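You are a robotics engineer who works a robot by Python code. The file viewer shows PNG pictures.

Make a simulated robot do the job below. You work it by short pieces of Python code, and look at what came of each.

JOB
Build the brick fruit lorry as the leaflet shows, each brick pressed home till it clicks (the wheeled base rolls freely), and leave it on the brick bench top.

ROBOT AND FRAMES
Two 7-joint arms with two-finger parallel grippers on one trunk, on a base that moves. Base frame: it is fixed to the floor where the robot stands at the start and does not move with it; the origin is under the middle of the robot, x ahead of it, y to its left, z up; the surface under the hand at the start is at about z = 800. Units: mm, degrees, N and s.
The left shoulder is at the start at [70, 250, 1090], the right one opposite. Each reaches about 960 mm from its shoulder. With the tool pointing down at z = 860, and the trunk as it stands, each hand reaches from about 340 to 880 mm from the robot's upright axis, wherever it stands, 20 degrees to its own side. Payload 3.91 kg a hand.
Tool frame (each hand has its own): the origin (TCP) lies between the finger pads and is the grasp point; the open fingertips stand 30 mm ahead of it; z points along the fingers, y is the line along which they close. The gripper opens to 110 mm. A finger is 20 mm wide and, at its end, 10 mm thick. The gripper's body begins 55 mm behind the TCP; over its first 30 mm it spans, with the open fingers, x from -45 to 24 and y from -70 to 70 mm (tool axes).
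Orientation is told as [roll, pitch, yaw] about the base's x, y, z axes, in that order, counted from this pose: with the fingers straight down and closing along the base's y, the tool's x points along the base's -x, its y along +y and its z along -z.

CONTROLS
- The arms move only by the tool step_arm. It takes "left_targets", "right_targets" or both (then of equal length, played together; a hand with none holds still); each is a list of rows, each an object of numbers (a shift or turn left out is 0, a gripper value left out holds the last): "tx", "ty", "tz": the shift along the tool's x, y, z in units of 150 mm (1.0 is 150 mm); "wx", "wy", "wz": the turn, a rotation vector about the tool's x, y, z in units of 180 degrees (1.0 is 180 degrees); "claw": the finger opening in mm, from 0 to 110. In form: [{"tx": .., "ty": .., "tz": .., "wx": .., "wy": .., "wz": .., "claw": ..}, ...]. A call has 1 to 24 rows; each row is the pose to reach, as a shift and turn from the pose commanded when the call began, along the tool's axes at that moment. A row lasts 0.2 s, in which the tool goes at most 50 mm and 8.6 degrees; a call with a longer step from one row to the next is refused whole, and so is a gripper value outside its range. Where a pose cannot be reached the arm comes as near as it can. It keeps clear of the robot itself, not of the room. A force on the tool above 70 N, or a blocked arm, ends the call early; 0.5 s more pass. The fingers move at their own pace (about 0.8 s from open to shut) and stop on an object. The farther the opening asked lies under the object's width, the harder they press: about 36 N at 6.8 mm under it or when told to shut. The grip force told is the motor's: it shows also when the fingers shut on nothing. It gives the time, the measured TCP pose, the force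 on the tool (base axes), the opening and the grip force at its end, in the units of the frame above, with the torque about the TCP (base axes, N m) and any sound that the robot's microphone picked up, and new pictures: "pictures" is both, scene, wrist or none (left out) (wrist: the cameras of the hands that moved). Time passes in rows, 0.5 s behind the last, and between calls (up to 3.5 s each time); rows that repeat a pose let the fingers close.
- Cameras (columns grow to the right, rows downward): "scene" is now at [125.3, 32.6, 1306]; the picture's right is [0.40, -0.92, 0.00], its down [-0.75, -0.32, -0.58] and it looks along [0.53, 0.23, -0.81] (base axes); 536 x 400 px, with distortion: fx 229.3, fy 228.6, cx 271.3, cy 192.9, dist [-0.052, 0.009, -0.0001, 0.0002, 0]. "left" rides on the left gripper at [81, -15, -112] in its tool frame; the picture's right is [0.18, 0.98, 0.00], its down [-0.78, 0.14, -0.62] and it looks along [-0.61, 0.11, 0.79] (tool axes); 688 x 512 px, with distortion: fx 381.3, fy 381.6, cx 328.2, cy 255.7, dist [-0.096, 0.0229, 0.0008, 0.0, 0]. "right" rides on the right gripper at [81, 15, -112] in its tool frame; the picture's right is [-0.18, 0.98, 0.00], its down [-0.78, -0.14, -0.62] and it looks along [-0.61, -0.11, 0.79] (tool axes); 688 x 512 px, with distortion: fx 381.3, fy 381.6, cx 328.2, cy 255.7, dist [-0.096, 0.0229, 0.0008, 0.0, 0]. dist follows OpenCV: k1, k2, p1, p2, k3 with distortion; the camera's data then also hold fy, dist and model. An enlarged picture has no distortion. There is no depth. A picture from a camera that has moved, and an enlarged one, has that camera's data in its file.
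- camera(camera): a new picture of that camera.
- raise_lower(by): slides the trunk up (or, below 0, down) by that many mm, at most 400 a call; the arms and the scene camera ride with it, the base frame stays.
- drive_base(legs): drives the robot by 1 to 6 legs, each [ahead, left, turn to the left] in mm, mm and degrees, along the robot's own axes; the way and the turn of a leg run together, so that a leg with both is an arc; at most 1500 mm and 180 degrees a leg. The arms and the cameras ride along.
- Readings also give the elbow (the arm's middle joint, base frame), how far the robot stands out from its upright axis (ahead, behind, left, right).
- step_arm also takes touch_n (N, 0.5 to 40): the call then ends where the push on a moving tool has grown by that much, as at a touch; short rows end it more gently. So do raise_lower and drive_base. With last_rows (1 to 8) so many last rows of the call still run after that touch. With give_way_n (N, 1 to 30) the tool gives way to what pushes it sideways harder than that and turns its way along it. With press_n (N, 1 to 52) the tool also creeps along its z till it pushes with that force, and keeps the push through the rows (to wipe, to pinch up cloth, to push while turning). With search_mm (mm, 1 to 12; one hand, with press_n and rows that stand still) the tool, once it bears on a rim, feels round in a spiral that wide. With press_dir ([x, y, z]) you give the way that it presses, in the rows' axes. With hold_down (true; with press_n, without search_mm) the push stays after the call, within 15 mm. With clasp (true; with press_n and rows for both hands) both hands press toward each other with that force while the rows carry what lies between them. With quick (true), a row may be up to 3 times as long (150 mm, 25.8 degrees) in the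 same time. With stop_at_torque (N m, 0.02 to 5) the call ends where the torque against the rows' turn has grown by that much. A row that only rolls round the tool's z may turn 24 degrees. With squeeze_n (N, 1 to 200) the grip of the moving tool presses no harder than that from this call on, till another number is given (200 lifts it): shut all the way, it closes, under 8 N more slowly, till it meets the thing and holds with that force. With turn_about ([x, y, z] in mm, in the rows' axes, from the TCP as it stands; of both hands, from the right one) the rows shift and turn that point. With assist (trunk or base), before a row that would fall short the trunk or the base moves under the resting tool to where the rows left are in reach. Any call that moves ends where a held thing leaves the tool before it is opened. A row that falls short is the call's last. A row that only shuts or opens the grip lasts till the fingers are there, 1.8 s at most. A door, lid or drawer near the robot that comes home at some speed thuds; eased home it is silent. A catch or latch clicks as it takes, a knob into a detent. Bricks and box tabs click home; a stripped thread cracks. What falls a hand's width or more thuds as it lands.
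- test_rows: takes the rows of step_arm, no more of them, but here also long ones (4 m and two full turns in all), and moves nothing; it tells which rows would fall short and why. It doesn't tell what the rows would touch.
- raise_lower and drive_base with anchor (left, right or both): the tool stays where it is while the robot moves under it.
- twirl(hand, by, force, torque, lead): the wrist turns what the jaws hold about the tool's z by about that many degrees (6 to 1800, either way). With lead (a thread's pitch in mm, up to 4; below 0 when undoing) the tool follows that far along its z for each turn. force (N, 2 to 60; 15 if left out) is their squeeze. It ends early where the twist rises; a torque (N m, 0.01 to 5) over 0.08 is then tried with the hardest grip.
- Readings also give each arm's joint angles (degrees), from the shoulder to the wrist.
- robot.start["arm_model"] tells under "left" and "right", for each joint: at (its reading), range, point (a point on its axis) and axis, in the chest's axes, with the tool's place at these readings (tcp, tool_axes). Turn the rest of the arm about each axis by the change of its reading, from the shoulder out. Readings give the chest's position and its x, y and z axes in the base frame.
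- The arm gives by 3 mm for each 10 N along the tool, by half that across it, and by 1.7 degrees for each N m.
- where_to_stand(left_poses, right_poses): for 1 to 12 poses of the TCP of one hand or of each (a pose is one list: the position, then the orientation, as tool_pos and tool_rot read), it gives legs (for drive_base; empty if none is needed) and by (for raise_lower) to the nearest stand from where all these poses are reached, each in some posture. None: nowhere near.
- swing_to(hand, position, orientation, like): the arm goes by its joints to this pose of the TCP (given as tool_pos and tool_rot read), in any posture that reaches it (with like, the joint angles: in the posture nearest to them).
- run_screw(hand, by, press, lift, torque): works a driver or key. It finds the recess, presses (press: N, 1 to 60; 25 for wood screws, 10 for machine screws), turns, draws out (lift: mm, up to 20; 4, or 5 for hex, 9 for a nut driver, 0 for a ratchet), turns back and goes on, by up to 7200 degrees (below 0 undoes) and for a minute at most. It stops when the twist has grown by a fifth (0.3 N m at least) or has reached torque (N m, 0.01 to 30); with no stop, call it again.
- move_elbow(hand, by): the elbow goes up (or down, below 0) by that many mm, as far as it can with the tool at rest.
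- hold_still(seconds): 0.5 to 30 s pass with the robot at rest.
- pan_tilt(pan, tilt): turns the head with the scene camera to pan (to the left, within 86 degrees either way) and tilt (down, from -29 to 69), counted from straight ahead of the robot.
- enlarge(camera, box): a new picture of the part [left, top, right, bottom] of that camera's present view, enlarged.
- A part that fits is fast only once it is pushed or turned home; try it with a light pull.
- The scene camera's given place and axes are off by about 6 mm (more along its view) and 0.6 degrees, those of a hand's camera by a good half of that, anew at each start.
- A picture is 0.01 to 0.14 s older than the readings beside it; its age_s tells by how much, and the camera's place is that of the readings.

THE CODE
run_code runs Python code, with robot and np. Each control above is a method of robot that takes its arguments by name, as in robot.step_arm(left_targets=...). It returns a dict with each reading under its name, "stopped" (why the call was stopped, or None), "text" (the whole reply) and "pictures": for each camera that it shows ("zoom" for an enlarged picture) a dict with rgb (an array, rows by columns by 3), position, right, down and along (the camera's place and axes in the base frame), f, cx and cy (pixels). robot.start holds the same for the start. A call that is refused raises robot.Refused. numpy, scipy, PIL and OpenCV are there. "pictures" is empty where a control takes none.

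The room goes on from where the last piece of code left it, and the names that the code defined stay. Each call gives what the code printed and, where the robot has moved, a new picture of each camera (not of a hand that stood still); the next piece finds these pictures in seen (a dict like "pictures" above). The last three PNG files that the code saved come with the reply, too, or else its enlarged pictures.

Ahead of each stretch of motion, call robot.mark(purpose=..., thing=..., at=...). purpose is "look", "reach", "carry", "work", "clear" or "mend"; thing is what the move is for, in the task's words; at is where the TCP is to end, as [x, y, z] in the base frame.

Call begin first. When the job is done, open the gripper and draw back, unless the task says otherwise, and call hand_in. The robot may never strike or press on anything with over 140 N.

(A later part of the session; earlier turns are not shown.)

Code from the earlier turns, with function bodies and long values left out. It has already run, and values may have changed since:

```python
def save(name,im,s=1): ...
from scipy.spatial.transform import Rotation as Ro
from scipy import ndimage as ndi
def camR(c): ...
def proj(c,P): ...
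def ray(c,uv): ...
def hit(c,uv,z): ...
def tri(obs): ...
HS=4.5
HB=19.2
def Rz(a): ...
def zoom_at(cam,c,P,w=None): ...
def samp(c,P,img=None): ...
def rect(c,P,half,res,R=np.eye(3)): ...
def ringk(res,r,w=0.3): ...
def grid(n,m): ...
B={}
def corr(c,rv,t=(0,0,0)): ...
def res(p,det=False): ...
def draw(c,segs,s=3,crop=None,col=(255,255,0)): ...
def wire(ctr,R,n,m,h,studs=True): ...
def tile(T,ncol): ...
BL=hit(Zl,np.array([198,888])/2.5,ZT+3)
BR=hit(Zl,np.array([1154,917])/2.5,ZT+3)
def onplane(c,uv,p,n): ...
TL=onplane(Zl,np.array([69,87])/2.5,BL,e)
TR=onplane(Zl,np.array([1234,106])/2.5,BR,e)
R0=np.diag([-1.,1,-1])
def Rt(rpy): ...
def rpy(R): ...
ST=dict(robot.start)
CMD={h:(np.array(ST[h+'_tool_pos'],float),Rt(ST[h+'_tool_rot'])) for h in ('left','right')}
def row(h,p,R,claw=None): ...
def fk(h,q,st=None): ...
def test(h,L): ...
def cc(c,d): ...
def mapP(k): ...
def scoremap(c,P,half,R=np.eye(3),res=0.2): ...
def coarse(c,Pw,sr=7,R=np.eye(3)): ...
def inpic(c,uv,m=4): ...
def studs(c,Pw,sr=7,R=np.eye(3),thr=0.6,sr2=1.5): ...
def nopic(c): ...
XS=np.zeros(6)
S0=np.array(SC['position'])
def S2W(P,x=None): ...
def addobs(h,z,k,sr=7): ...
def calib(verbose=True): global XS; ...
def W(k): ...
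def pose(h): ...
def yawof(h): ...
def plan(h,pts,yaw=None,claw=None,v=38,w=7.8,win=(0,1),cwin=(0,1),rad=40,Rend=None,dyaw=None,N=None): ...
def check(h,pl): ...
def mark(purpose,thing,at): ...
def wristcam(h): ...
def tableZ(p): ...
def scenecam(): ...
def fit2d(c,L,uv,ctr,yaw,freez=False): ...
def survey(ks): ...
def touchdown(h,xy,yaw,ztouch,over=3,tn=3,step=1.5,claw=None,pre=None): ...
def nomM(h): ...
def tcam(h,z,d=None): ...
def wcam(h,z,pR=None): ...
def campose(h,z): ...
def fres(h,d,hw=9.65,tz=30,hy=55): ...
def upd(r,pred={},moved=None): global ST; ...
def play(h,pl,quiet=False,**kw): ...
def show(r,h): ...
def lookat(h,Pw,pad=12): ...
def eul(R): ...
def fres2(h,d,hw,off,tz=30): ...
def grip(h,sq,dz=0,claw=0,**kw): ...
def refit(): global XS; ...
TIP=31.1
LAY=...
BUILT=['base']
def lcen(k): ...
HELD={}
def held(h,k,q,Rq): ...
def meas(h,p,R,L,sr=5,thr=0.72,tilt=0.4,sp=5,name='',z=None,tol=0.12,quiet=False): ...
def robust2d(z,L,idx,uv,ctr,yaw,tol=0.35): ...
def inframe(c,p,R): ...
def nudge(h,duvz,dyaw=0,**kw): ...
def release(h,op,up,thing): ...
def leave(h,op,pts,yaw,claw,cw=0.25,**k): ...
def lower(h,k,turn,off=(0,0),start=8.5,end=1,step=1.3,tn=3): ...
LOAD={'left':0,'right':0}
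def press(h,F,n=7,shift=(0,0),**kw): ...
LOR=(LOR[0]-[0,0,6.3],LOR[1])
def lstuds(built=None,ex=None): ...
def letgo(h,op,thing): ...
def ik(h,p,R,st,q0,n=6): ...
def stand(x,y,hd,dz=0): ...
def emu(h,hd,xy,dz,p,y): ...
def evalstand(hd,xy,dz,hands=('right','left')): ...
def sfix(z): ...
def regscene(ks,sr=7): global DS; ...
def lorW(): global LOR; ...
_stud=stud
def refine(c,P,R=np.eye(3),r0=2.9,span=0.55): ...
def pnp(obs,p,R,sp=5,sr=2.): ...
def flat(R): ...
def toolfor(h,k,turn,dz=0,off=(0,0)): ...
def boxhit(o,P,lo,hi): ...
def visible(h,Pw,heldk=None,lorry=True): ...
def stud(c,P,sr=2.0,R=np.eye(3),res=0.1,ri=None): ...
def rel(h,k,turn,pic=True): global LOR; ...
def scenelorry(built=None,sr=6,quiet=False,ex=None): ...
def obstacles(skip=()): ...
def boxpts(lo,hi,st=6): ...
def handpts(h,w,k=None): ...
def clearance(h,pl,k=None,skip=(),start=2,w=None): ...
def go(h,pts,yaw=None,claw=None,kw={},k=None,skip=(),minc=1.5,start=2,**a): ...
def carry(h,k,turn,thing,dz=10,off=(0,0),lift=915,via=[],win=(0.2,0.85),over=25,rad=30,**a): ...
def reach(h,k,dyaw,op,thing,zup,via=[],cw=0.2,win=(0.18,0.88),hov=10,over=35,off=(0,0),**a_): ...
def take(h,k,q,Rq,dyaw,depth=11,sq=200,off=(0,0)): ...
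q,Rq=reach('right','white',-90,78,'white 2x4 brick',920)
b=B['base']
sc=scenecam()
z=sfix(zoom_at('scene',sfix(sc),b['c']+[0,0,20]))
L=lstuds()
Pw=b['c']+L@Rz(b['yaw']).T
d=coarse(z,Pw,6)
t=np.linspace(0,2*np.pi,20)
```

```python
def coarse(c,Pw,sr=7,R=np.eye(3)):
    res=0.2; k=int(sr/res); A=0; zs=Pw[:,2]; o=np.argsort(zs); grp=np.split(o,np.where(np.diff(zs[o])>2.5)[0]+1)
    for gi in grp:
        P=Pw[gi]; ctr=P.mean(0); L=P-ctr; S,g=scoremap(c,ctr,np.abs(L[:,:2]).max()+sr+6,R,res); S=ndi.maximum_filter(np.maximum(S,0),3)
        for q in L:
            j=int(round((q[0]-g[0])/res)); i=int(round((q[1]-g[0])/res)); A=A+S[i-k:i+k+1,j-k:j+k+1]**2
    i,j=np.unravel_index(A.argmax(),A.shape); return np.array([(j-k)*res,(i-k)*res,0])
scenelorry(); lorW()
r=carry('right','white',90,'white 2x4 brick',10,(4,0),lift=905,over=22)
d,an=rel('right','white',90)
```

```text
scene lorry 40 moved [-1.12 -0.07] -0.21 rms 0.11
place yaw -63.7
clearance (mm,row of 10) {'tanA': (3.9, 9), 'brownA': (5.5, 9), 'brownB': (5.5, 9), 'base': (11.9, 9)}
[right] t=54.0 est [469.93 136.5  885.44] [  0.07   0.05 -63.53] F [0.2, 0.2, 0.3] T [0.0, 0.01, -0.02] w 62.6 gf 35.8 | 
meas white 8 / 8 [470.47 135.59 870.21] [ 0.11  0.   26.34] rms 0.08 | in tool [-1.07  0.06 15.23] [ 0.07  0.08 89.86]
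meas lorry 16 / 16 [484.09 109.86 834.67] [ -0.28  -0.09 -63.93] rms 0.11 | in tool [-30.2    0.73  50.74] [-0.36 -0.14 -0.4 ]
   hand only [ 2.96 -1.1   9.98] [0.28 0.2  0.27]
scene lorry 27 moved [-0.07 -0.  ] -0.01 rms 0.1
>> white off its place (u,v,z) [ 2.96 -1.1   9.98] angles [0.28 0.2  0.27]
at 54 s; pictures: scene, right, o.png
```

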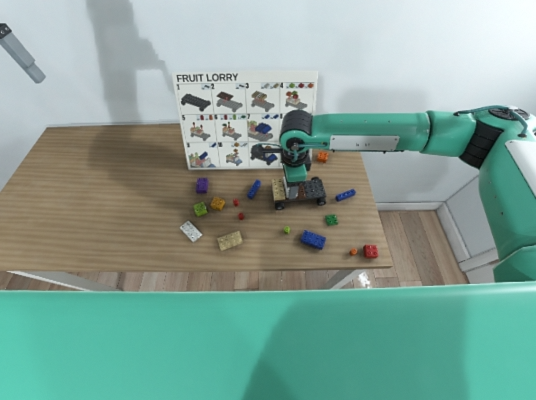

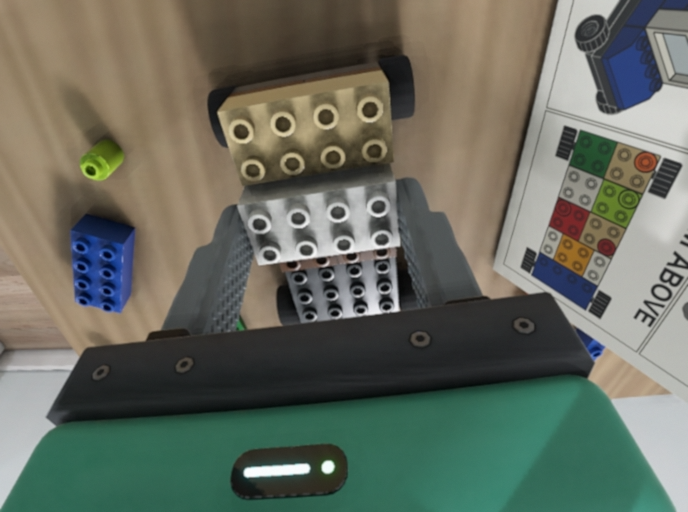

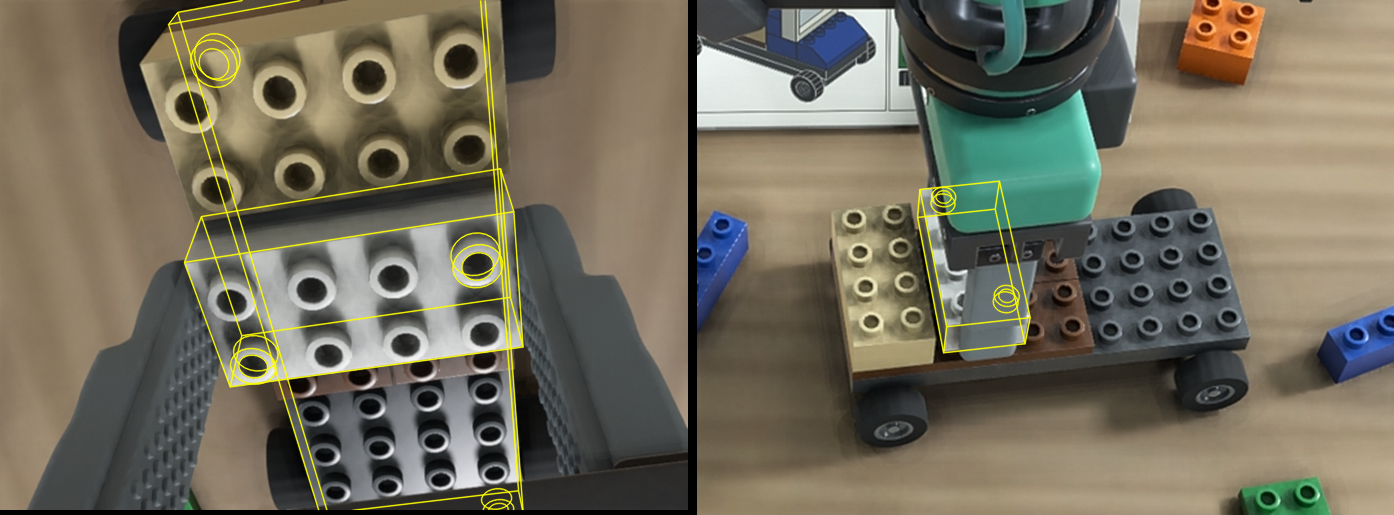

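```python
def seat(h,k,turn,thing,F,off=(0,0),tol=1.0,n=7,start=7.5,dopress=True):
    r=lower(h,k,turn,off,start=start)
    d,an=rel(h,k,turn)
    if np.linalg.norm(d[:2])>tol or d[2]>5.2 or abs(an[2])>1: print('NOT ALIGNED'); return False
    if not dopress: return False
    return home(h,k,turn,thing,F,n)
def home(h,k,turn,thing,F,n=7,shift=(0,0)):
    mark('work',thing,toolfor(h,k,turn)[0]); r=press(h,F,n,shift); d,an=rel(h,k,turn)
    ok='click' in r['text'] and abs(d[2])<0.7; print('HOME' if ok else 'NOT HOME')
    if ok: BUILT.append(k)
    return ok
ok=seat('right','white',90,'white 2x4 brick',34,(0.1,0))
```

```text
[right] t=55.7 est [469.6  139.5  878.63] [  0.03   0.05 -63.78] F [0.3, 0.1, -0.6] T [0.01, 0.02, 0.01] w 62.6 gf 36.8 | stopped in row 6 (right hand): the force on the tool changed by as much as was asked; the commanded pose now lies on the row's line, as far along as the tool got
meas white 8 / 8 [470.12 138.59 863.39] [ 0.09  0.1  26.04] rms 0.12 | in tool [-1.06  0.06 15.24] [ 0.03  0.13 89.82]
meas lorry 20 / 20 [484.01 110.09 834.41] [ -0.25   0.04 -63.9 ] rms 0.1 | in tool [-32.79  -0.08  44.19] [-0.28 -0.02 -0.12]
   hand only [ 0.28 -0.06  3.36] [ 0.15  0.05 -0.06]
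scene lorry 27 moved [ 0.62 -0.33] -0.15 rms 0.1
>> white off its place (u,v,z) [ 0.28 -0.06  3.36] angles [ 0.15  0.05 -0.06]
[right] t=57.3 est [469.8  142.13 876.08] [  0.02   0.07 -63.79] F [-6.4, -3.0, 34.2] T [-0.2, 0.14, 0.0] w 62.6 gf 36.2 | heard: click
meas white 8 / 8 [470.3  141.25 860.97] [ 0.1   0.13 26.11] rms 0.11 | in tool [-1.03  0.06 15.1 ] [ 0.03  0.16 89.9 ]
meas lorry 16 / 16 [484.16 112.65 835.43] [ -0.25  -0.01 -63.93] rms 0.09 | in tool [-32.84  -0.15  40.61] [-0.27 -0.08 -0.14]
   hand only [ 0.22  0.01 -0.04] [0.11 0.11 0.04]
scene lorry 27 moved [-2.65  0.01] -0.04 rms 0.12
>> white off its place (u,v,z) [ 0.22  0.01 -0.04] angles [0.11 0.11 0.04]
HOME
at 57 s; pictures: scene, right, o.png
```

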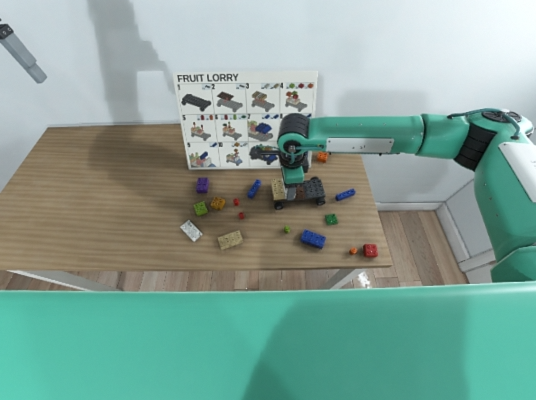

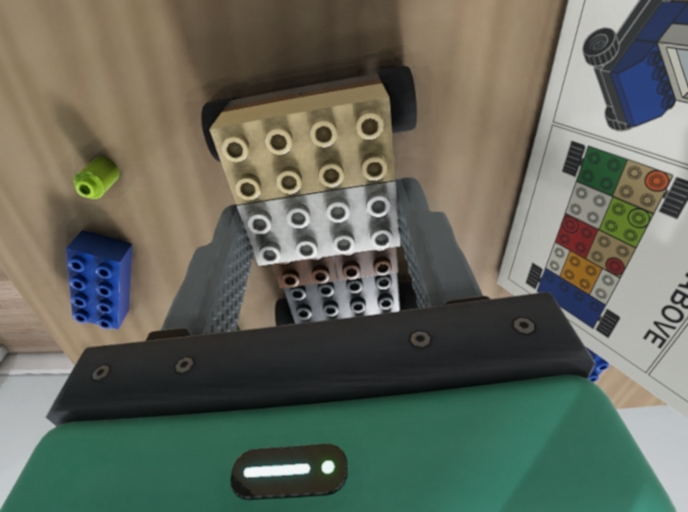

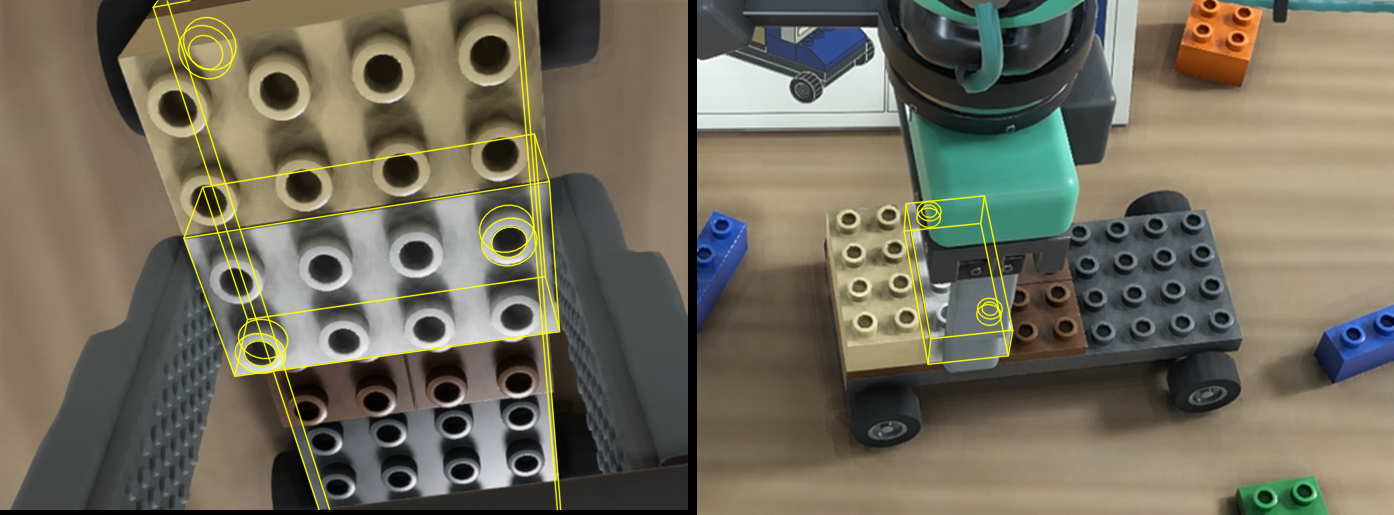

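```python
letgo('right',72,'white 2x4 brick'); scenelorry(); lorW()
q,Rq=reach('right','tanB',-90,78,'second tan 2x4 brick',920)
r=take('right','tanB',q,Rq,-90)
scenelorry(); lorW()
```

```text
[right] t=58.9 est [469.55 139.07 874.6 ] [  0.01   0.04 -63.78] F [0.5, -0.7, -1.4] T [0.02, 0.02, 0.0] w 72.4 gf 0.1 | 
scene lorry 28 moved [2.23 0.15] 0.0 rms 0.09
clearance (mm,row of 14) {}
[right] t=62.2 est [272.52 248.79 863.75] [   0.     -0.01 -139.87] F [-0.1, -0.5, -0.7] T [-0.01, 0.02, 0.01] w 78.3 gf 0.1 | 
meas tanB 8 / 8 [270.8  249.   822.98] [ -0.01   0.11 -49.7 ] rms 0.08 | in tool [-1.17 -1.26 40.77] [ 0.01  0.11 90.18]
   vs map [-1.63  0.42  0.36] 0.11
clearance (mm,row of 4) {'tanB': (5.8, 3)}
[right] t=64.2 est [272.86 249.16 838.29] [   0.02   -0.09 -139.77] F [1.2, 0.0, 0.3] T [-0.02, 0.0, -0.02] w 62.4 gf 35.9 | 
meas tanB 8 / 8 [273.32 249.42 822.94] [ -0.14   0.2  -49.82] rms 0.27 | in tool [ 0.54  0.09 15.35] [-0.05  0.22 89.95]
scene: lorry hidden
at 64 s; pictures: scene, right, o.png
```

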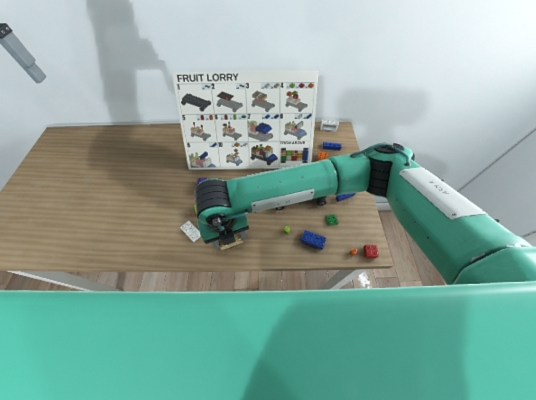

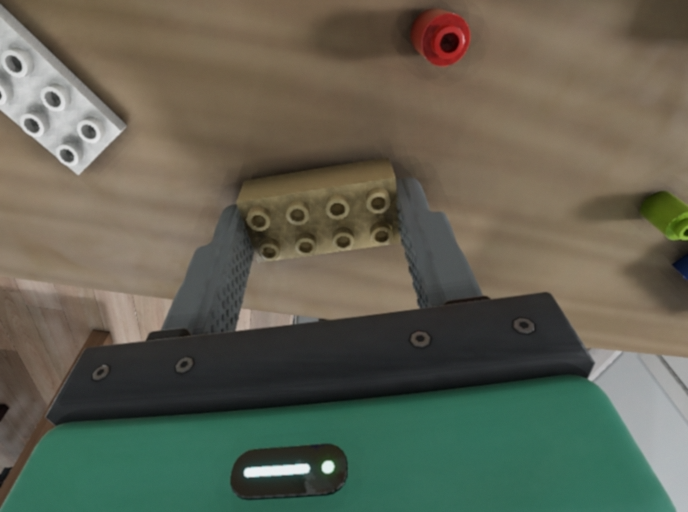

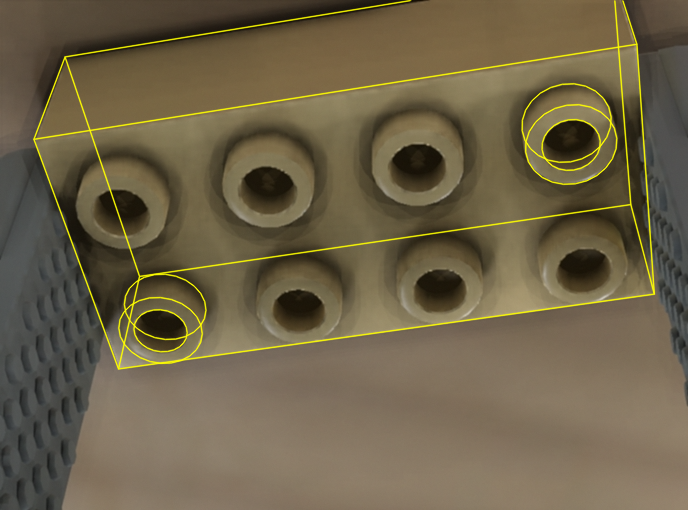

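```python
r=carry('right','tanB',90,'second tan 2x4 brick',10,(4.5,0),lift=915,over=32,rad=25)
d,an=rel('right','tanB',90)
assert np.abs(d[:2]-[4.5,0]).max()<3.5
ok=seat('right','tanB',90,'second tan 2x4 brick',32,(0.1,0))
```

```text
place yaw -63.9
clearance (mm,row of 15) {'white': (4.5, 14), 'brownB': (5.4, 14), 'brownA': (5.5, 14), 'base': (11.8, 14)}
[right] t=67.6 est [486.57 105.51 885.78] [ -0.03   0.   -63.9 ] F [0.4, -0.5, 0.4] T [0.0, 0.01, 0.02] w 62.4 gf 35.6 | 
meas tanB 8 / 8 [486.48 105.88 870.38] [ 0.02  0.14 26.02] rms 0.09 | in tool [ 0.37  0.09 15.41] [ 0.01  0.11 89.92]
meas lorry 22 / 22 [485.73 111.64 835.29] [ -0.15   0.05 -63.98] rms 0.1 | in tool [ 5.87  1.97 50.49] [-0.12  0.04 -0.08]
   hand only [ 5.47 -1.95  9.48] [ 0.01 -0.03 -0.  ]
scene lorry 25 moved [-0.18 -0.06] 0.0 rms 0.11
>> tanB off its place (u,v,z) [ 5.47 -1.95  9.48] angles [ 0.01 -0.03 -0.  ]
[right] t=69.4 est [485.53 110.96 879.89] [ -0.01   0.05 -63.91] F [0.1, -1.4, -0.9] T [0.03, 0.01, -0.02] w 62.4 gf 35.7 | stopped in row 6 (right hand): the force on the tool changed by as much as was asked; the commanded pose now lies on the row's line, as far along as the tool got
meas tanB 8 / 8 [485.44 111.34 864.47] [-0.    0.16 25.97] rms 0.12 | in tool [ 0.36  0.09 15.42] [-0.05  0.16 89.88]
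meas lorry 28 / 28 [484.57 111.35 834.83] [ -0.1    0.03 -63.95] rms 0.1 | in tool [ 0.73 -0.7  45.06] [-0.1  -0.01 -0.04]
   hand only [0.38 0.73 4.04] [-0.06 -0.04 -0.08]
scene lorry 27 moved [-1.08  0.  ] -0.0 rms 0.13
>> tanB off its place (u,v,z) [0.38 0.73 4.04] angles [-0.06 -0.04 -0.08]
[right] t=70.9 est [485.32 111.51 875.59] [  0.06   0.07 -63.91] F [-5.3, -2.5, 31.1] T [-0.15, 0.16, -0.05] w 62.4 gf 35.8 | heard: click
meas tanB 8 / 8 [485.23 111.89 860.19] [ 0.03  0.11 25.99] rms 0.13 | in tool [ 0.36  0.07 15.39] [-0.04  0.18 89.9 ]
meas lorry 28 / 28 [484.96 112.07 834.78] [ -0.28   0.05 -64.07] rms 0.11 | in tool [ 0.61 -0.12 40.81] [-0.34 -0.02 -0.16]
   hand only [ 0.25  0.04 -0.19] [ 0.17 -0.02  0.05]
scene lorry 26 moved [-1.44  0.32] -0.11 rms 0.12
>> tanB off its place (u,v,z) [ 0.25  0.04 -0.19] angles [ 0.17 -0.02  0.05]
HOME
at 71 s; pictures: scene, right, o.png
```

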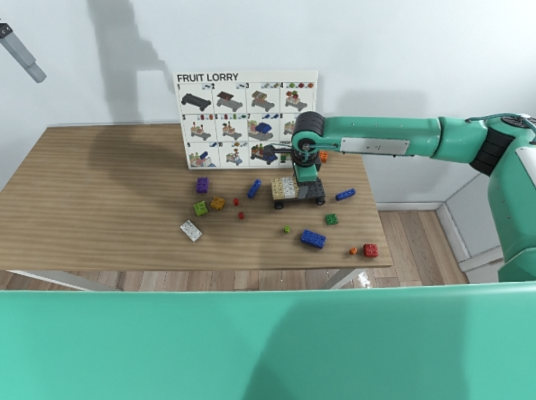

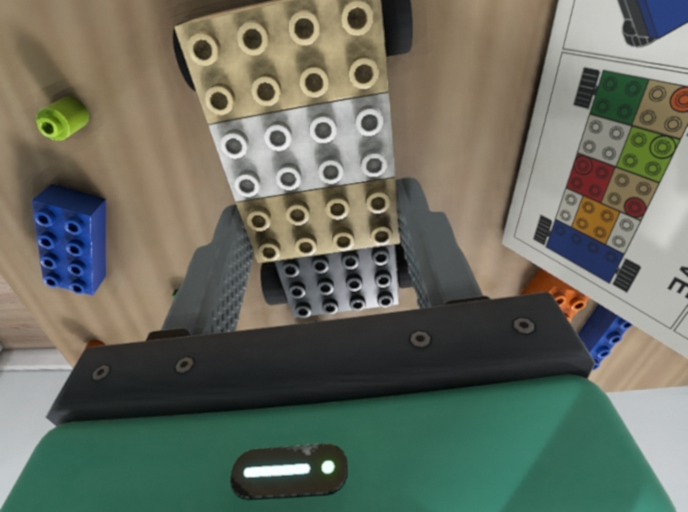

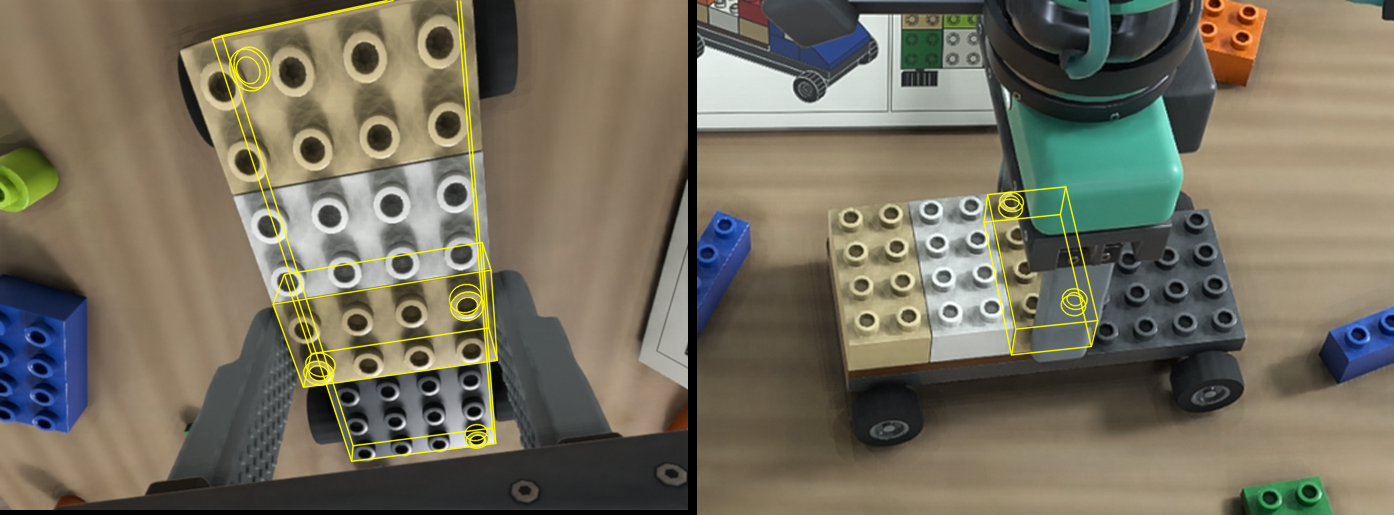

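```python
def W2S(P): return (np.asarray(P)-S0-XS[3:])@Ro.from_rotvec(np.radians(XS[:3])).as_matrix()+S0
def boxw(lo,hi):
    lo=np.array(lo,float);hi=np.array(hi,float); S=[]
    for ax in range(3):
        for a in (0,1):
            for b_ in (0,1):
                p=lo.copy(); o=[i for i in range(3) if i!=ax]; p[o[0]]=(lo,hi)[a][o[0]]; p[o[1]]=(lo,hi)[b_][o[1]]; q=p.copy(); q[ax]=hi[ax]; S.append(np.array([p,q]))
    return S
sc=scenecam(); pt,Rr=CMD['right']; z=sfix(zoom_at('scene',sfix(sc),W2S(pt+[20,0,100]),150))
S=boxw([-45,-70,-85],[24,70,-55])+boxw([60,-10,-140],[105,40,-100])+boxw([-70,-25,-150],[-45,25,-95])
save('o.png',draw(z,[W2S(pt+s@Rr.T) for s in S]+[np.array([BL,BR,TR,TL,BL])],2.5))
print([l for l in ST['text'].split('\n') if 'allow' in l], S2W(BR),S2W(TR))
```

```text
["right joints allow a turn about the tool's z of: [210.0, -150.0]"] [605.6   97.01 801.62] [ 747.59  148.47 1062.21]
at 71 s; pictures: o.png
```

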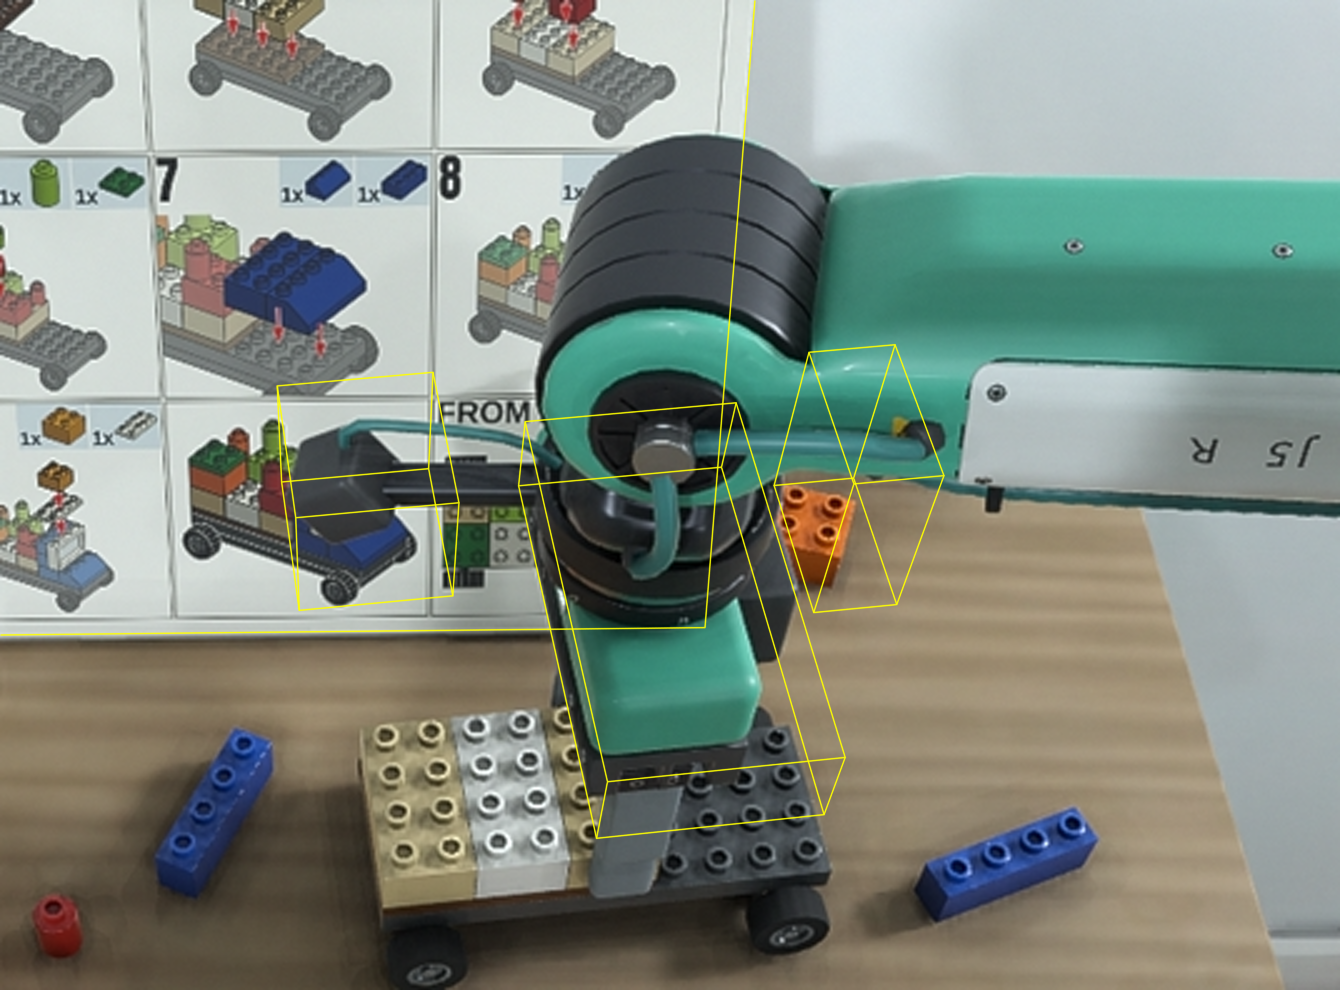

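```python
def handpts(h,w,k=None):
    P=[]
    for s in (1,-1):
        for th,z0,z1 in ((10.5,14,TIP),(15,-55,14)):
            a,b=sorted([s*w/2,s*(w/2+th)]); P.append(boxpts([-10,a,z0],[10,b,z1],5))
    sg=1 if h=='right' else -1
    P+=[boxpts([-26,-72,-125],[26,72,-55],12),boxpts([-46,-45,-130],[-20,45,-55],12),boxpts([20,15*sg-25,-142],[105,15*sg+25,-98],10),boxpts([-45,-45,-235],[45,45,-125],15)]
    if k:
        _,t,Rh=HELD[h]; b=B[k]; P.append(t+boxpts([-b['n']*8,-b['m']*8,-HS-b['h']],[b['n']*8,b['m']*8+(16 if k=='slope' else 0),-HS],4)@Rh.T)
    return np.vstack(P)
def Ry(a): return Ro.from_euler('y',a,degrees=True).as_matrix()
p,a=W('orange'); save_=CMD['right']
for th in (0,12,18,22,26):
    R=Rt([0,0,a])@Ry(th); tip=p+[0,0,-HS-9]+Rz(a)@np.array([-2*th/22,0,0]); tcp=tip-R@np.array([0,0,TIP])
    CMD['right']=(tcp,R); print(th,end=' '); 
    O=obstacles(); P=tcp+handpts('right',44)@R.T
    for nm,ce,Ro_,lo,hi in O:
        if nm in ('leaflet','slope'):
            Q=(P-ce)@Ro_; d=np.maximum(lo-Q,Q-hi); print(nm,np.where(d.max(1)>0,np.linalg.norm(np.maximum(d,0),axis=1),d.max(1)).min().round(1),end=' ')
    print()
CMD['right']=save_
```

```text
0 slope 13.2 leaflet -28.2 
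12 slope 14.1 leaflet -10.8 
18 slope 14.3 leaflet -1.1 
22 slope 14.2 leaflet 9.1 
26 slope 14.0 leaflet 20.2
at 71 s; pictures: none, as the robot has not moved
```

```python
TILT={'left':0.,'right':0.}
def Rtool(h,yaw): return Rt([0,0,yaw])@Ry(TILT[h])
def heldyaw(h): return eul(R0@Ry(TILT[h])@HELD[h][2])[2]
def toolfor(h,k,turn,dz=0,off=(0,0)):
    _,t,Rh=HELD[h]; pl,Rl=LOR; R=Rtool(h,eul(Rl)[2]+turn-heldyaw(h))
    return pl+Rl@(lcen(k)+[off[0],off[1],dz])-R@t,R
def carry(h,k,turn,thing,dz=10,off=(0,0),lift=915,via=[],win=(0.2,0.85),over=25,rad=30,first=None,**a):
    pT,RT=toolfor(h,k,turn,dz,off); mark('carry',thing,toolfor(h,k,turn)[0]); p0=CMD[h][0]; print('place rot',rpy(RT).round(1))
    pts=[np.array([p0[0],p0[1],lift]) if first is None else first]+via+[np.array([pT[0],pT[1],pT[2]+over]),pT]
    return go(h,pts,Rend=RT,win=win,k=k,rad=rad,**a)
def rel(h,k,turn,pic=True):
    global LOR
    b=B[k]; L=grid(b['n'],b['m']); _,t,Rh=HELD[h]; pt,Rr=CMD[h]
    Rh0=Ry(TILT[h]).T@R0@Rz(heldyaw(h)); o1=None; q,Rq=pt+Rr@t,Rr@Rh0
    v=visible(h,q+L@Rq.T)
    try:
        if v.sum()==0: raise RuntimeError('held studs hidden')
        q,Rq,c=meas(h,q,Rq,L[v],2.5,name=k,tilt=0.15,sp=1.0 if v.sum()>1 else np.array([.7,.7,.2])); o1=meas.last
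    except RuntimeError as e: print(e)
    Ll=lstuds(ex=None); Ll=Ll[visible(h,LOR[0]+Ll@LOR[1].T,k)]
    ql,Rl,c2=meas(h,LOR[0],flat(LOR[1]),Ll,4,name='lorry',tilt=0.2)
    pb,Rb=Rl.T@(q-ql),Rl.T@Rq
    z=scenelorry(ex=k); zs=None
    if z is not None and o1 is not None:
        obs=[(inframe(o1[0],ql,Rl),o1[1],o1[2])]
        zs=inframe(z,B['base']['c'],Rz(B['base']['yaw'])); idx,uv=studs(zs,pb+L@Rb.T,0,thr=0.65,sr2=1.6)
        if len(idx):
            e=(hit(zs,uv,pb[2])-(pb+L[idx]@Rb.T))[:,:2]; ok=np.linalg.norm(e-np.median(e,0),axis=1)<0.4
            if ok.sum():
                print('   hand only',pb-lcen(k),'scene sees',ok.sum(),'diff',e[ok].mean(0)); obs.append((zs,L[idx][ok],uv[ok]))
                pb,Rb,e=pnp(obs,pb,Rb,0.3,np.array([.1,.1,.3]))
    held(h,k,ql+Rl@pb,Rl@Rb); LOR=(ql,Rl)
    d=pb-lcen(k); an=eul(Rb@Rz(-turn)); print('>>',k,'off its place (u,v,z)',d,'angles',an)
    if pic:
        T=[draw(c2,wire(ql+Rl@pb,Rl@Rb,b['n'],b['m'],b['h']),1)]
        if zs is not None: T.append(draw(zs,wire(pb,Rb,b['n'],b['m'],b['h']),1.3))
        save('o.png',tile(T,2))
    return d,an
def press(h,F,n=7,shift=(0,0),**kw):
    p,R=CMD[h]; dw=Rz(eul(LOR[1])[2])@np.array([shift[0],shift[1],0.]); rw=row(h,p+dw,R)
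    if TILT[h]: kw['press_dir']=[float(x) for x in R.T@np.array([0,0,-1.])]
    r=robot.step_arm(**{h+'_targets':[rw]*n},press_n=F,**kw); upd(r,{h:(p+dw,R,True)}); show(r,h); LOAD[h]=max(r[h+'_contact_force'][2],0); return r
def letgo(h,op,thing):
    p,R=CMD[h]; F=LOAD[h]; mark('clear',thing,p+[0,0,40]); up=np.array([0,0,0.39*F])
    rows=[row(h,p+up*0.6,R),row(h,p+up,R),row(h,p+up,R,op)]
    r=robot.step_arm(**{h+'_targets':rows}); upd(r,{h:(p,R,True)}); show(r,h); LOAD[h]=0
    Fz=r[h+'_contact_force'][2]
    if Fz>2: CMD[h]=(CMD[h][0]-[0,0,0.42*Fz],CMD[h][1])
letgo('right',72,'second tan 2x4 brick'); scenelorry(); lorW()
TILT['right']=25.
p,a=W('orange'); R=Rtool('right',a); tip=p+[0,0,-HS-9]+Rz(a)@np.array([-2.,0,0]); tcp=tip-R@np.array([0,0,TIP]); ax=-R[:,2]
mark('reach','orange 2x2 brick',tcp); p0=CMD['right'][0]
pts=[np.array([p0[0],p0[1],925]),np.array([560,15,930.]),tcp+ax*75+[0,-8,0],tcp+ax*28]
r=go('right',pts,claw=44,cwin=(0.2,1),Rend=R,win=(0.15,0.75),rad=35)
q,Rq,c=meas('right',p,Rz(a),grid(2,2),name='orange',tilt=0.15); print(q-p)
```

```text
[right] t=72.1 est [485.25 111.64 873.96] [  0.12   0.05 -63.9 ] F [-0.2, -0.1, -0.5] T [-0.01, 0.0, 0.01] w 72.2 gf 0.0 | 
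scene lorry 27 moved [1.52 0.11] 0.0 rms 0.12
clearance (mm,row of 10) {'orange': (13.4, 9)}
[right] t=75.2 est [659.93  46.19 862.6 ] [ -0.07  24.95 -88.96] F [0.0, -0.2, 0.6] T [0.01, -0.01, -0.02] w 44.5 gf 0.0 | 
meas orange 4 / 4 [660.41  70.31 822.68] [  0.02   0.   -88.74] rms 0.31 | in tool [ 5.01  0.98 46.36] [ -0.   -24.95   0.21]
[0.51 1.44 0.41]
at 75 s; pictures: scene, right, 599_zoom.png, 603_zoom.png
```

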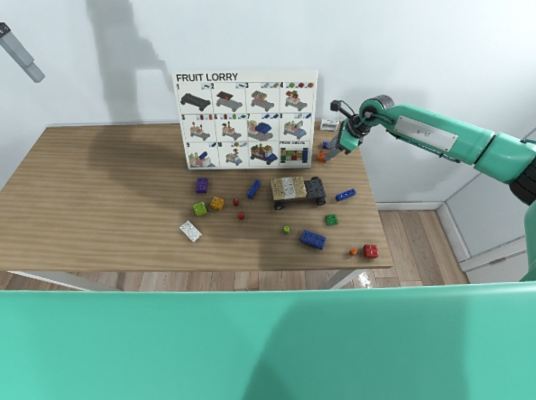

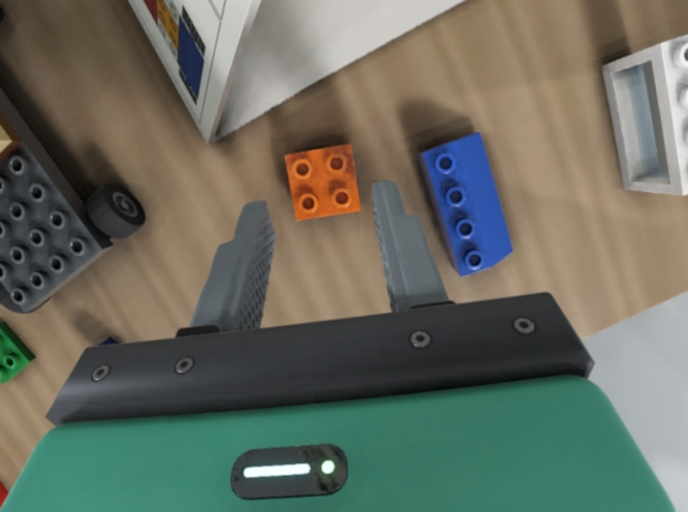

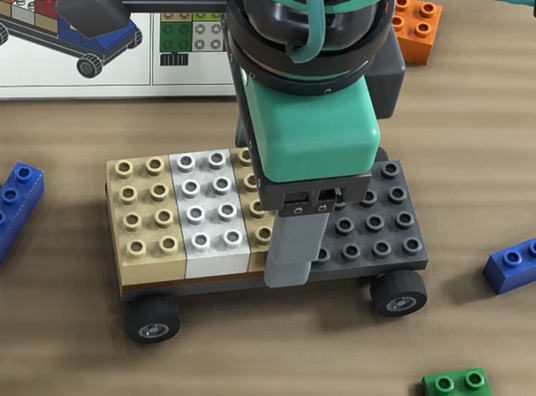

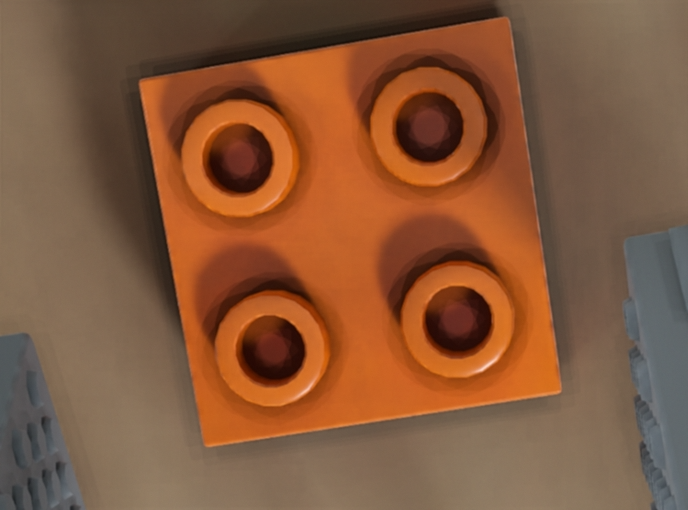

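```python
a=eul(Rq)[2]; R=Rtool('right',a); tip=q+[0,0,-HS-8.5]+Rz(a)@np.array([-2.5,0,0]); tcp=tip-R@np.array([0,0,TIP]); p0=CMD['right'][0]
pl=[(p0+(tcp-p0)*f,R,None) for f in (0.25,0.62,0.9,1)]
assert clearance('right',pl,None,(),0)>1.5
r=play('right',pl+[(tcp,R,0)])
q,Rq,c=meas('right',q,flat(Rq),grid(2,2),3,name='orange',tilt=0.15); held('right','orange',q,Rq)
scenelorry(); lorW()
p0=CMD['right'][0]
r=carry('right','orange',0,'orange 2x2 brick',10,first=p0+[0,-35,70],via=[np.array([550,20,935.])],over=28,win=(0.3,0.9))
d,an=rel('right','orange',0)
```

```text
clearance (mm,row of 4) {'orange': (5.7, 3), 'slope': (13.4, 3)}
[right] t=77.0 est [660.66  59.36 837.99] [  0.04  24.98 -88.79] F [0.3, 0.3, 0.6] T [0.02, -0.05, -0.02] w 30.3 gf 36.3 | 
meas orange 4 / 4 [660.79  70.07 823.59] [  0.02  -0.05 -88.54] rms 0.77 | in tool [ 3.62  0.34 17.58] [ -0.14 -25.03   0.29]
scene lorry 40 moved [-0.01 -0.19] -0.02 rms 0.11
place rot [  0.   25.  -64.4]
clearance (mm,row of 12) {'tanA': (5.5, 11), 'white': (6.4, 11)}
[right] t=79.8 est [446.69 152.08 903.68] [ -0.05  24.96 -64.41] F [0.9, 0.4, 0.1] T [-0.03, -0.03, 0.04] w 30.3 gf 36.0 | 
meas orange 4 / 4 [442.29 161.68 888.48] [ -0.    -0.07 -64.23] rms 0.54 | in tool [ 3.15  0.19 18.24] [ -0.03 -25.03   0.18]
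meas lorry 6 / 6 [484.17 112.12 835.58] [ -0.02   0.02 -63.86] rms 0.14 | in tool [-76.09  16.57  39.7 ] [ -0.22 -24.94   0.58]
scene lorry 17 moved [0.21 0.33] 0.02 rms 0.1
   hand only [1.05 0.22 8.08] scene sees 3 diff [-0.02 -0.47]
>> orange off its place (u,v,z) [1.11 0.16 7.58] angles [ 0.01 -0.1  -0.39]
at 80 s; pictures: scene, right, o.png
```

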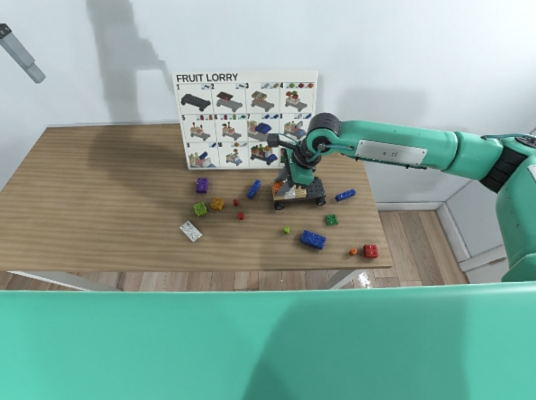

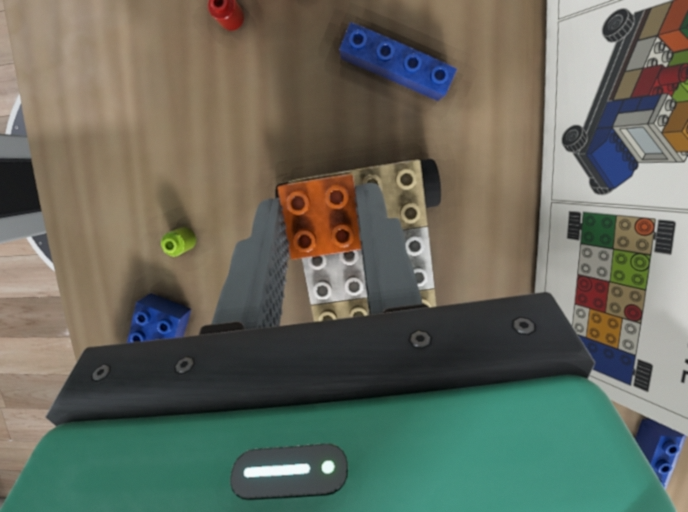

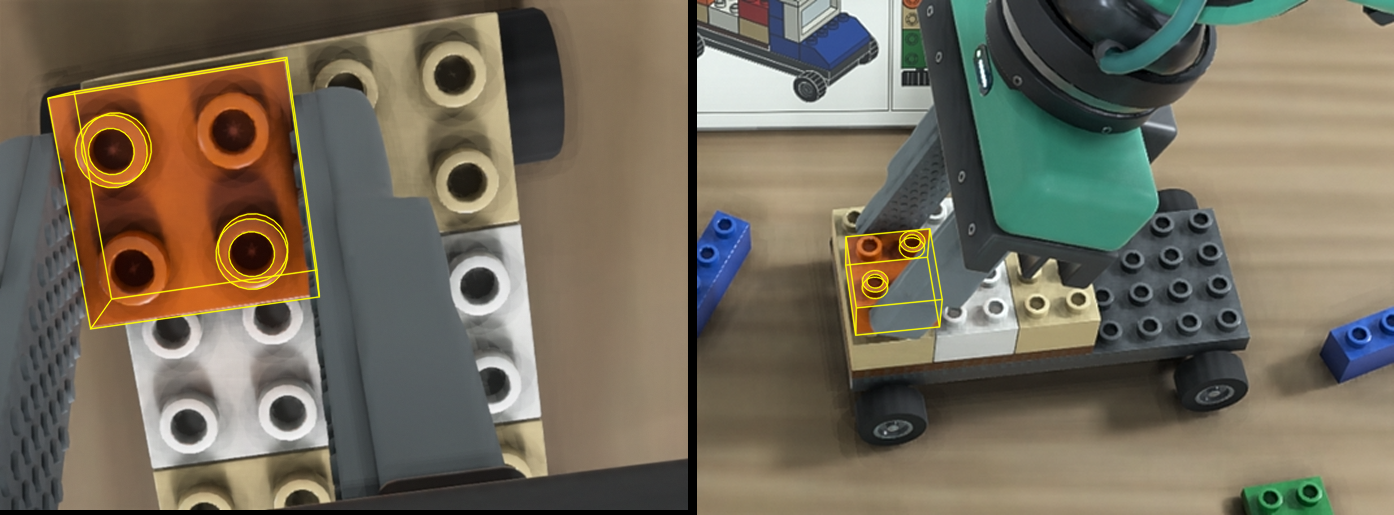

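```python
_,t,Rh=HELD['right']; pt,Rr=CMD['right']
q,Rq,c=meas('right',pt+Rr@t,Rr@Rh,grid(2,2),2,tilt=5)
save('a.png',draw(c,wire(pt+Rr@t,Rr@Rh,2,2,HB),1.5))
ok=seat('right','orange',0,'orange 2x2 brick',20,(0,0),start=6.5,dopress=False)
```

```text
meas  4 / 4 [442.28 161.7  888.63] [  2.11  -1.45 -64.06] rms 0.3 | in tool [ 3.24  0.19 18.11] [  1.99 -26.41   0.37]
[right] t=81.6 est [445.91 152.96 898.09] [  0.11  24.95 -63.95] F [0.7, 0.1, -0.1] T [0.03, 0.03, -0.01] w 30.3 gf 35.9 | stopped in row 5 (right hand): the force on the tool changed by as much as was asked; the commanded pose now lies on the row's line, as far along as the tool got
meas orange 4 / 4 [441.47 162.52 882.82] [  0.13  -0.09 -63.84] rms 0.5 | in tool [ 3.12  0.18 18.29] [ -0.04 -25.03   0.17]
meas lorry 8 / 8 [483.79 112.07 834.09] [ -0.23   0.18 -63.77] rms 0.2 | in tool [-75.39  16.02  35.54] [ -0.44 -24.76   0.25]
scene lorry 16 moved [-0.34 -0.49] 0.23 rms 0.11
   hand only [-0.12  0.14  3.66] scene sees 3 diff [ 0.07 -0.31]
>> orange off its place (u,v,z) [-0.07  0.1   3.32] angles [ 0.36 -0.28 -0.08]
at 82 s; pictures: scene, right, a.png, o.png
```

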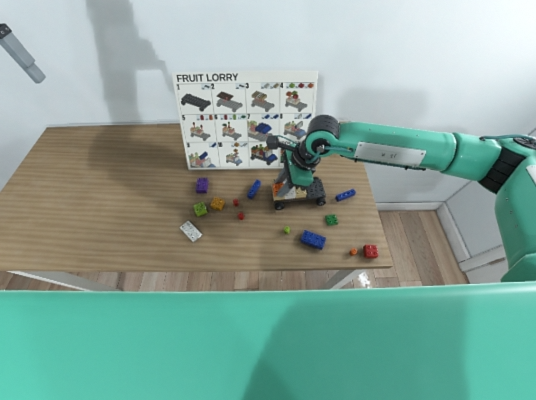

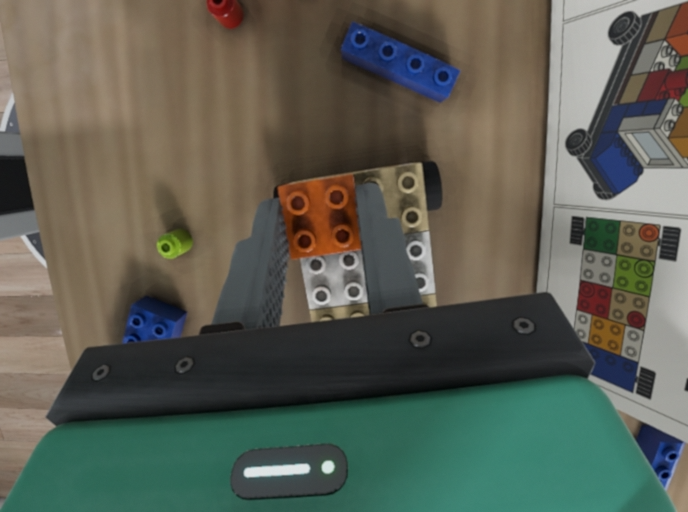

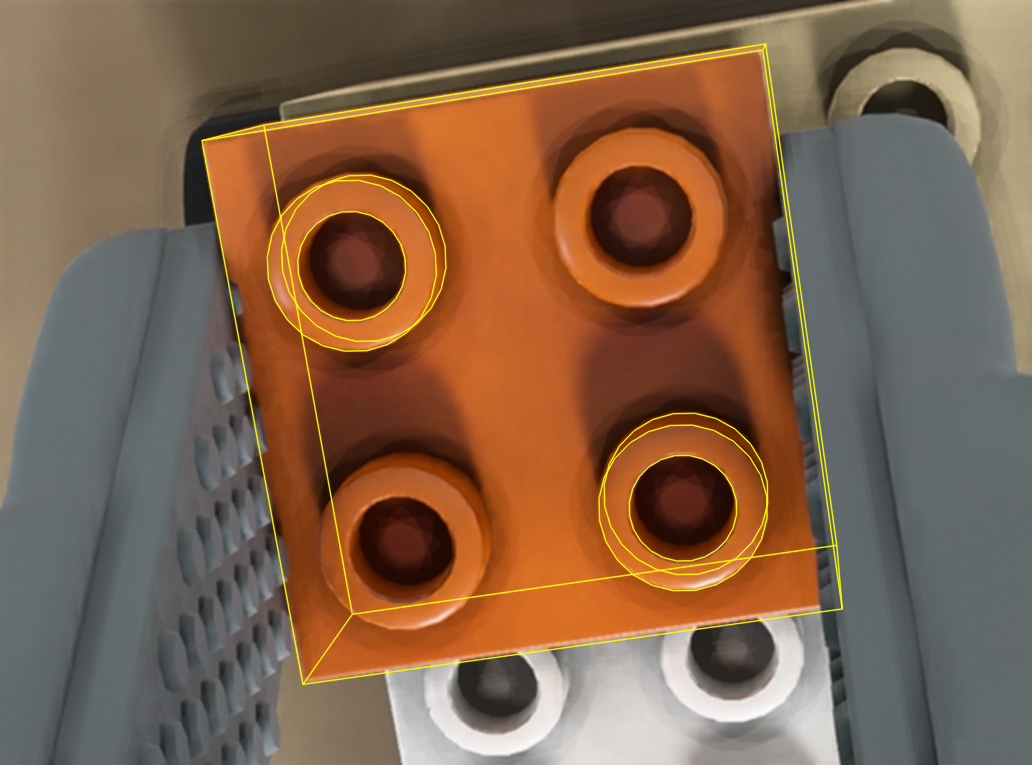

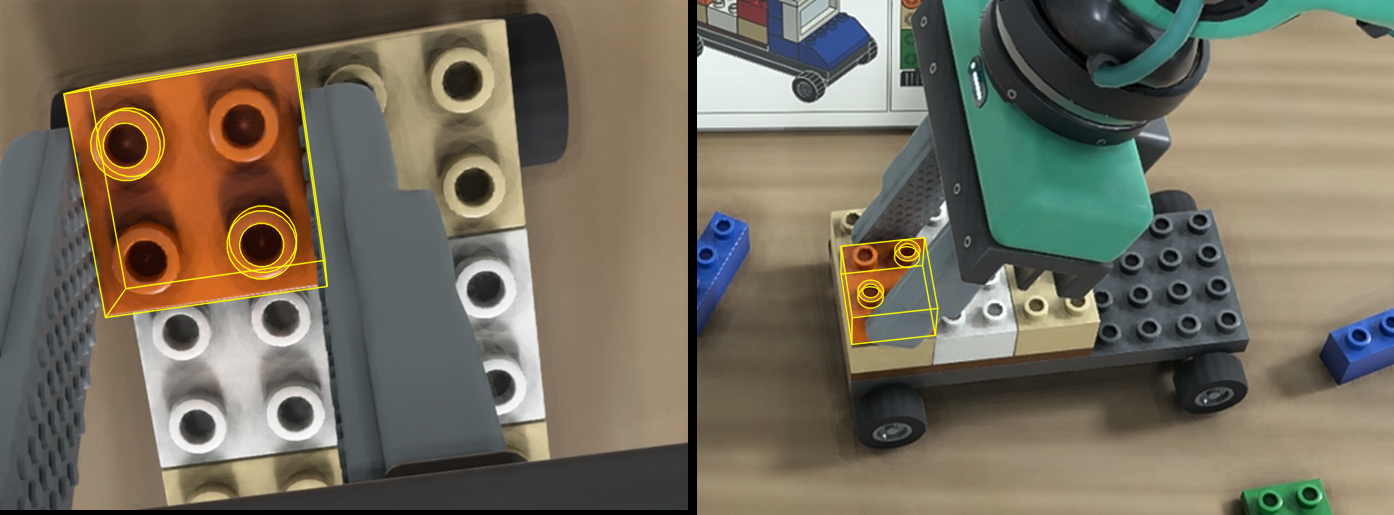

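```python
ok=home('right','orange',0,'orange 2x2 brick',22,7)
```

```text
[right] t=83.1 est [445.86 153.12 896.02] [  0.2   25.09 -63.86] F [-2.0, -2.2, 21.4] T [-0.07, 0.02, 0.0] w 30.3 gf 35.9 | heard: click
meas orange 4 / 4 [441.41 162.74 880.84] [  0.22   0.05 -63.79] rms 0.51 | in tool [ 3.16  0.18 18.25] [ -0.04 -25.04   0.17]
meas lorry 8 / 8 [483.73 112.24 835.66] [ -0.22   0.05 -63.82] rms 0.18 | in tool [-73.95  15.88  32.09] [ -0.45 -25.04   0.14]
scene lorry 16 moved [-1.03 -0.02] -0.05 rms 0.1
   hand only [-0.03  0.13  0.26] scene sees 3 diff [ 0.2  -0.34]
>> orange off its place (u,v,z) [ 0.04  0.08 -0.14] angles [ 0.42 -0.01  0.  ]
HOME
at 83 s; pictures: scene, right, o.png
```

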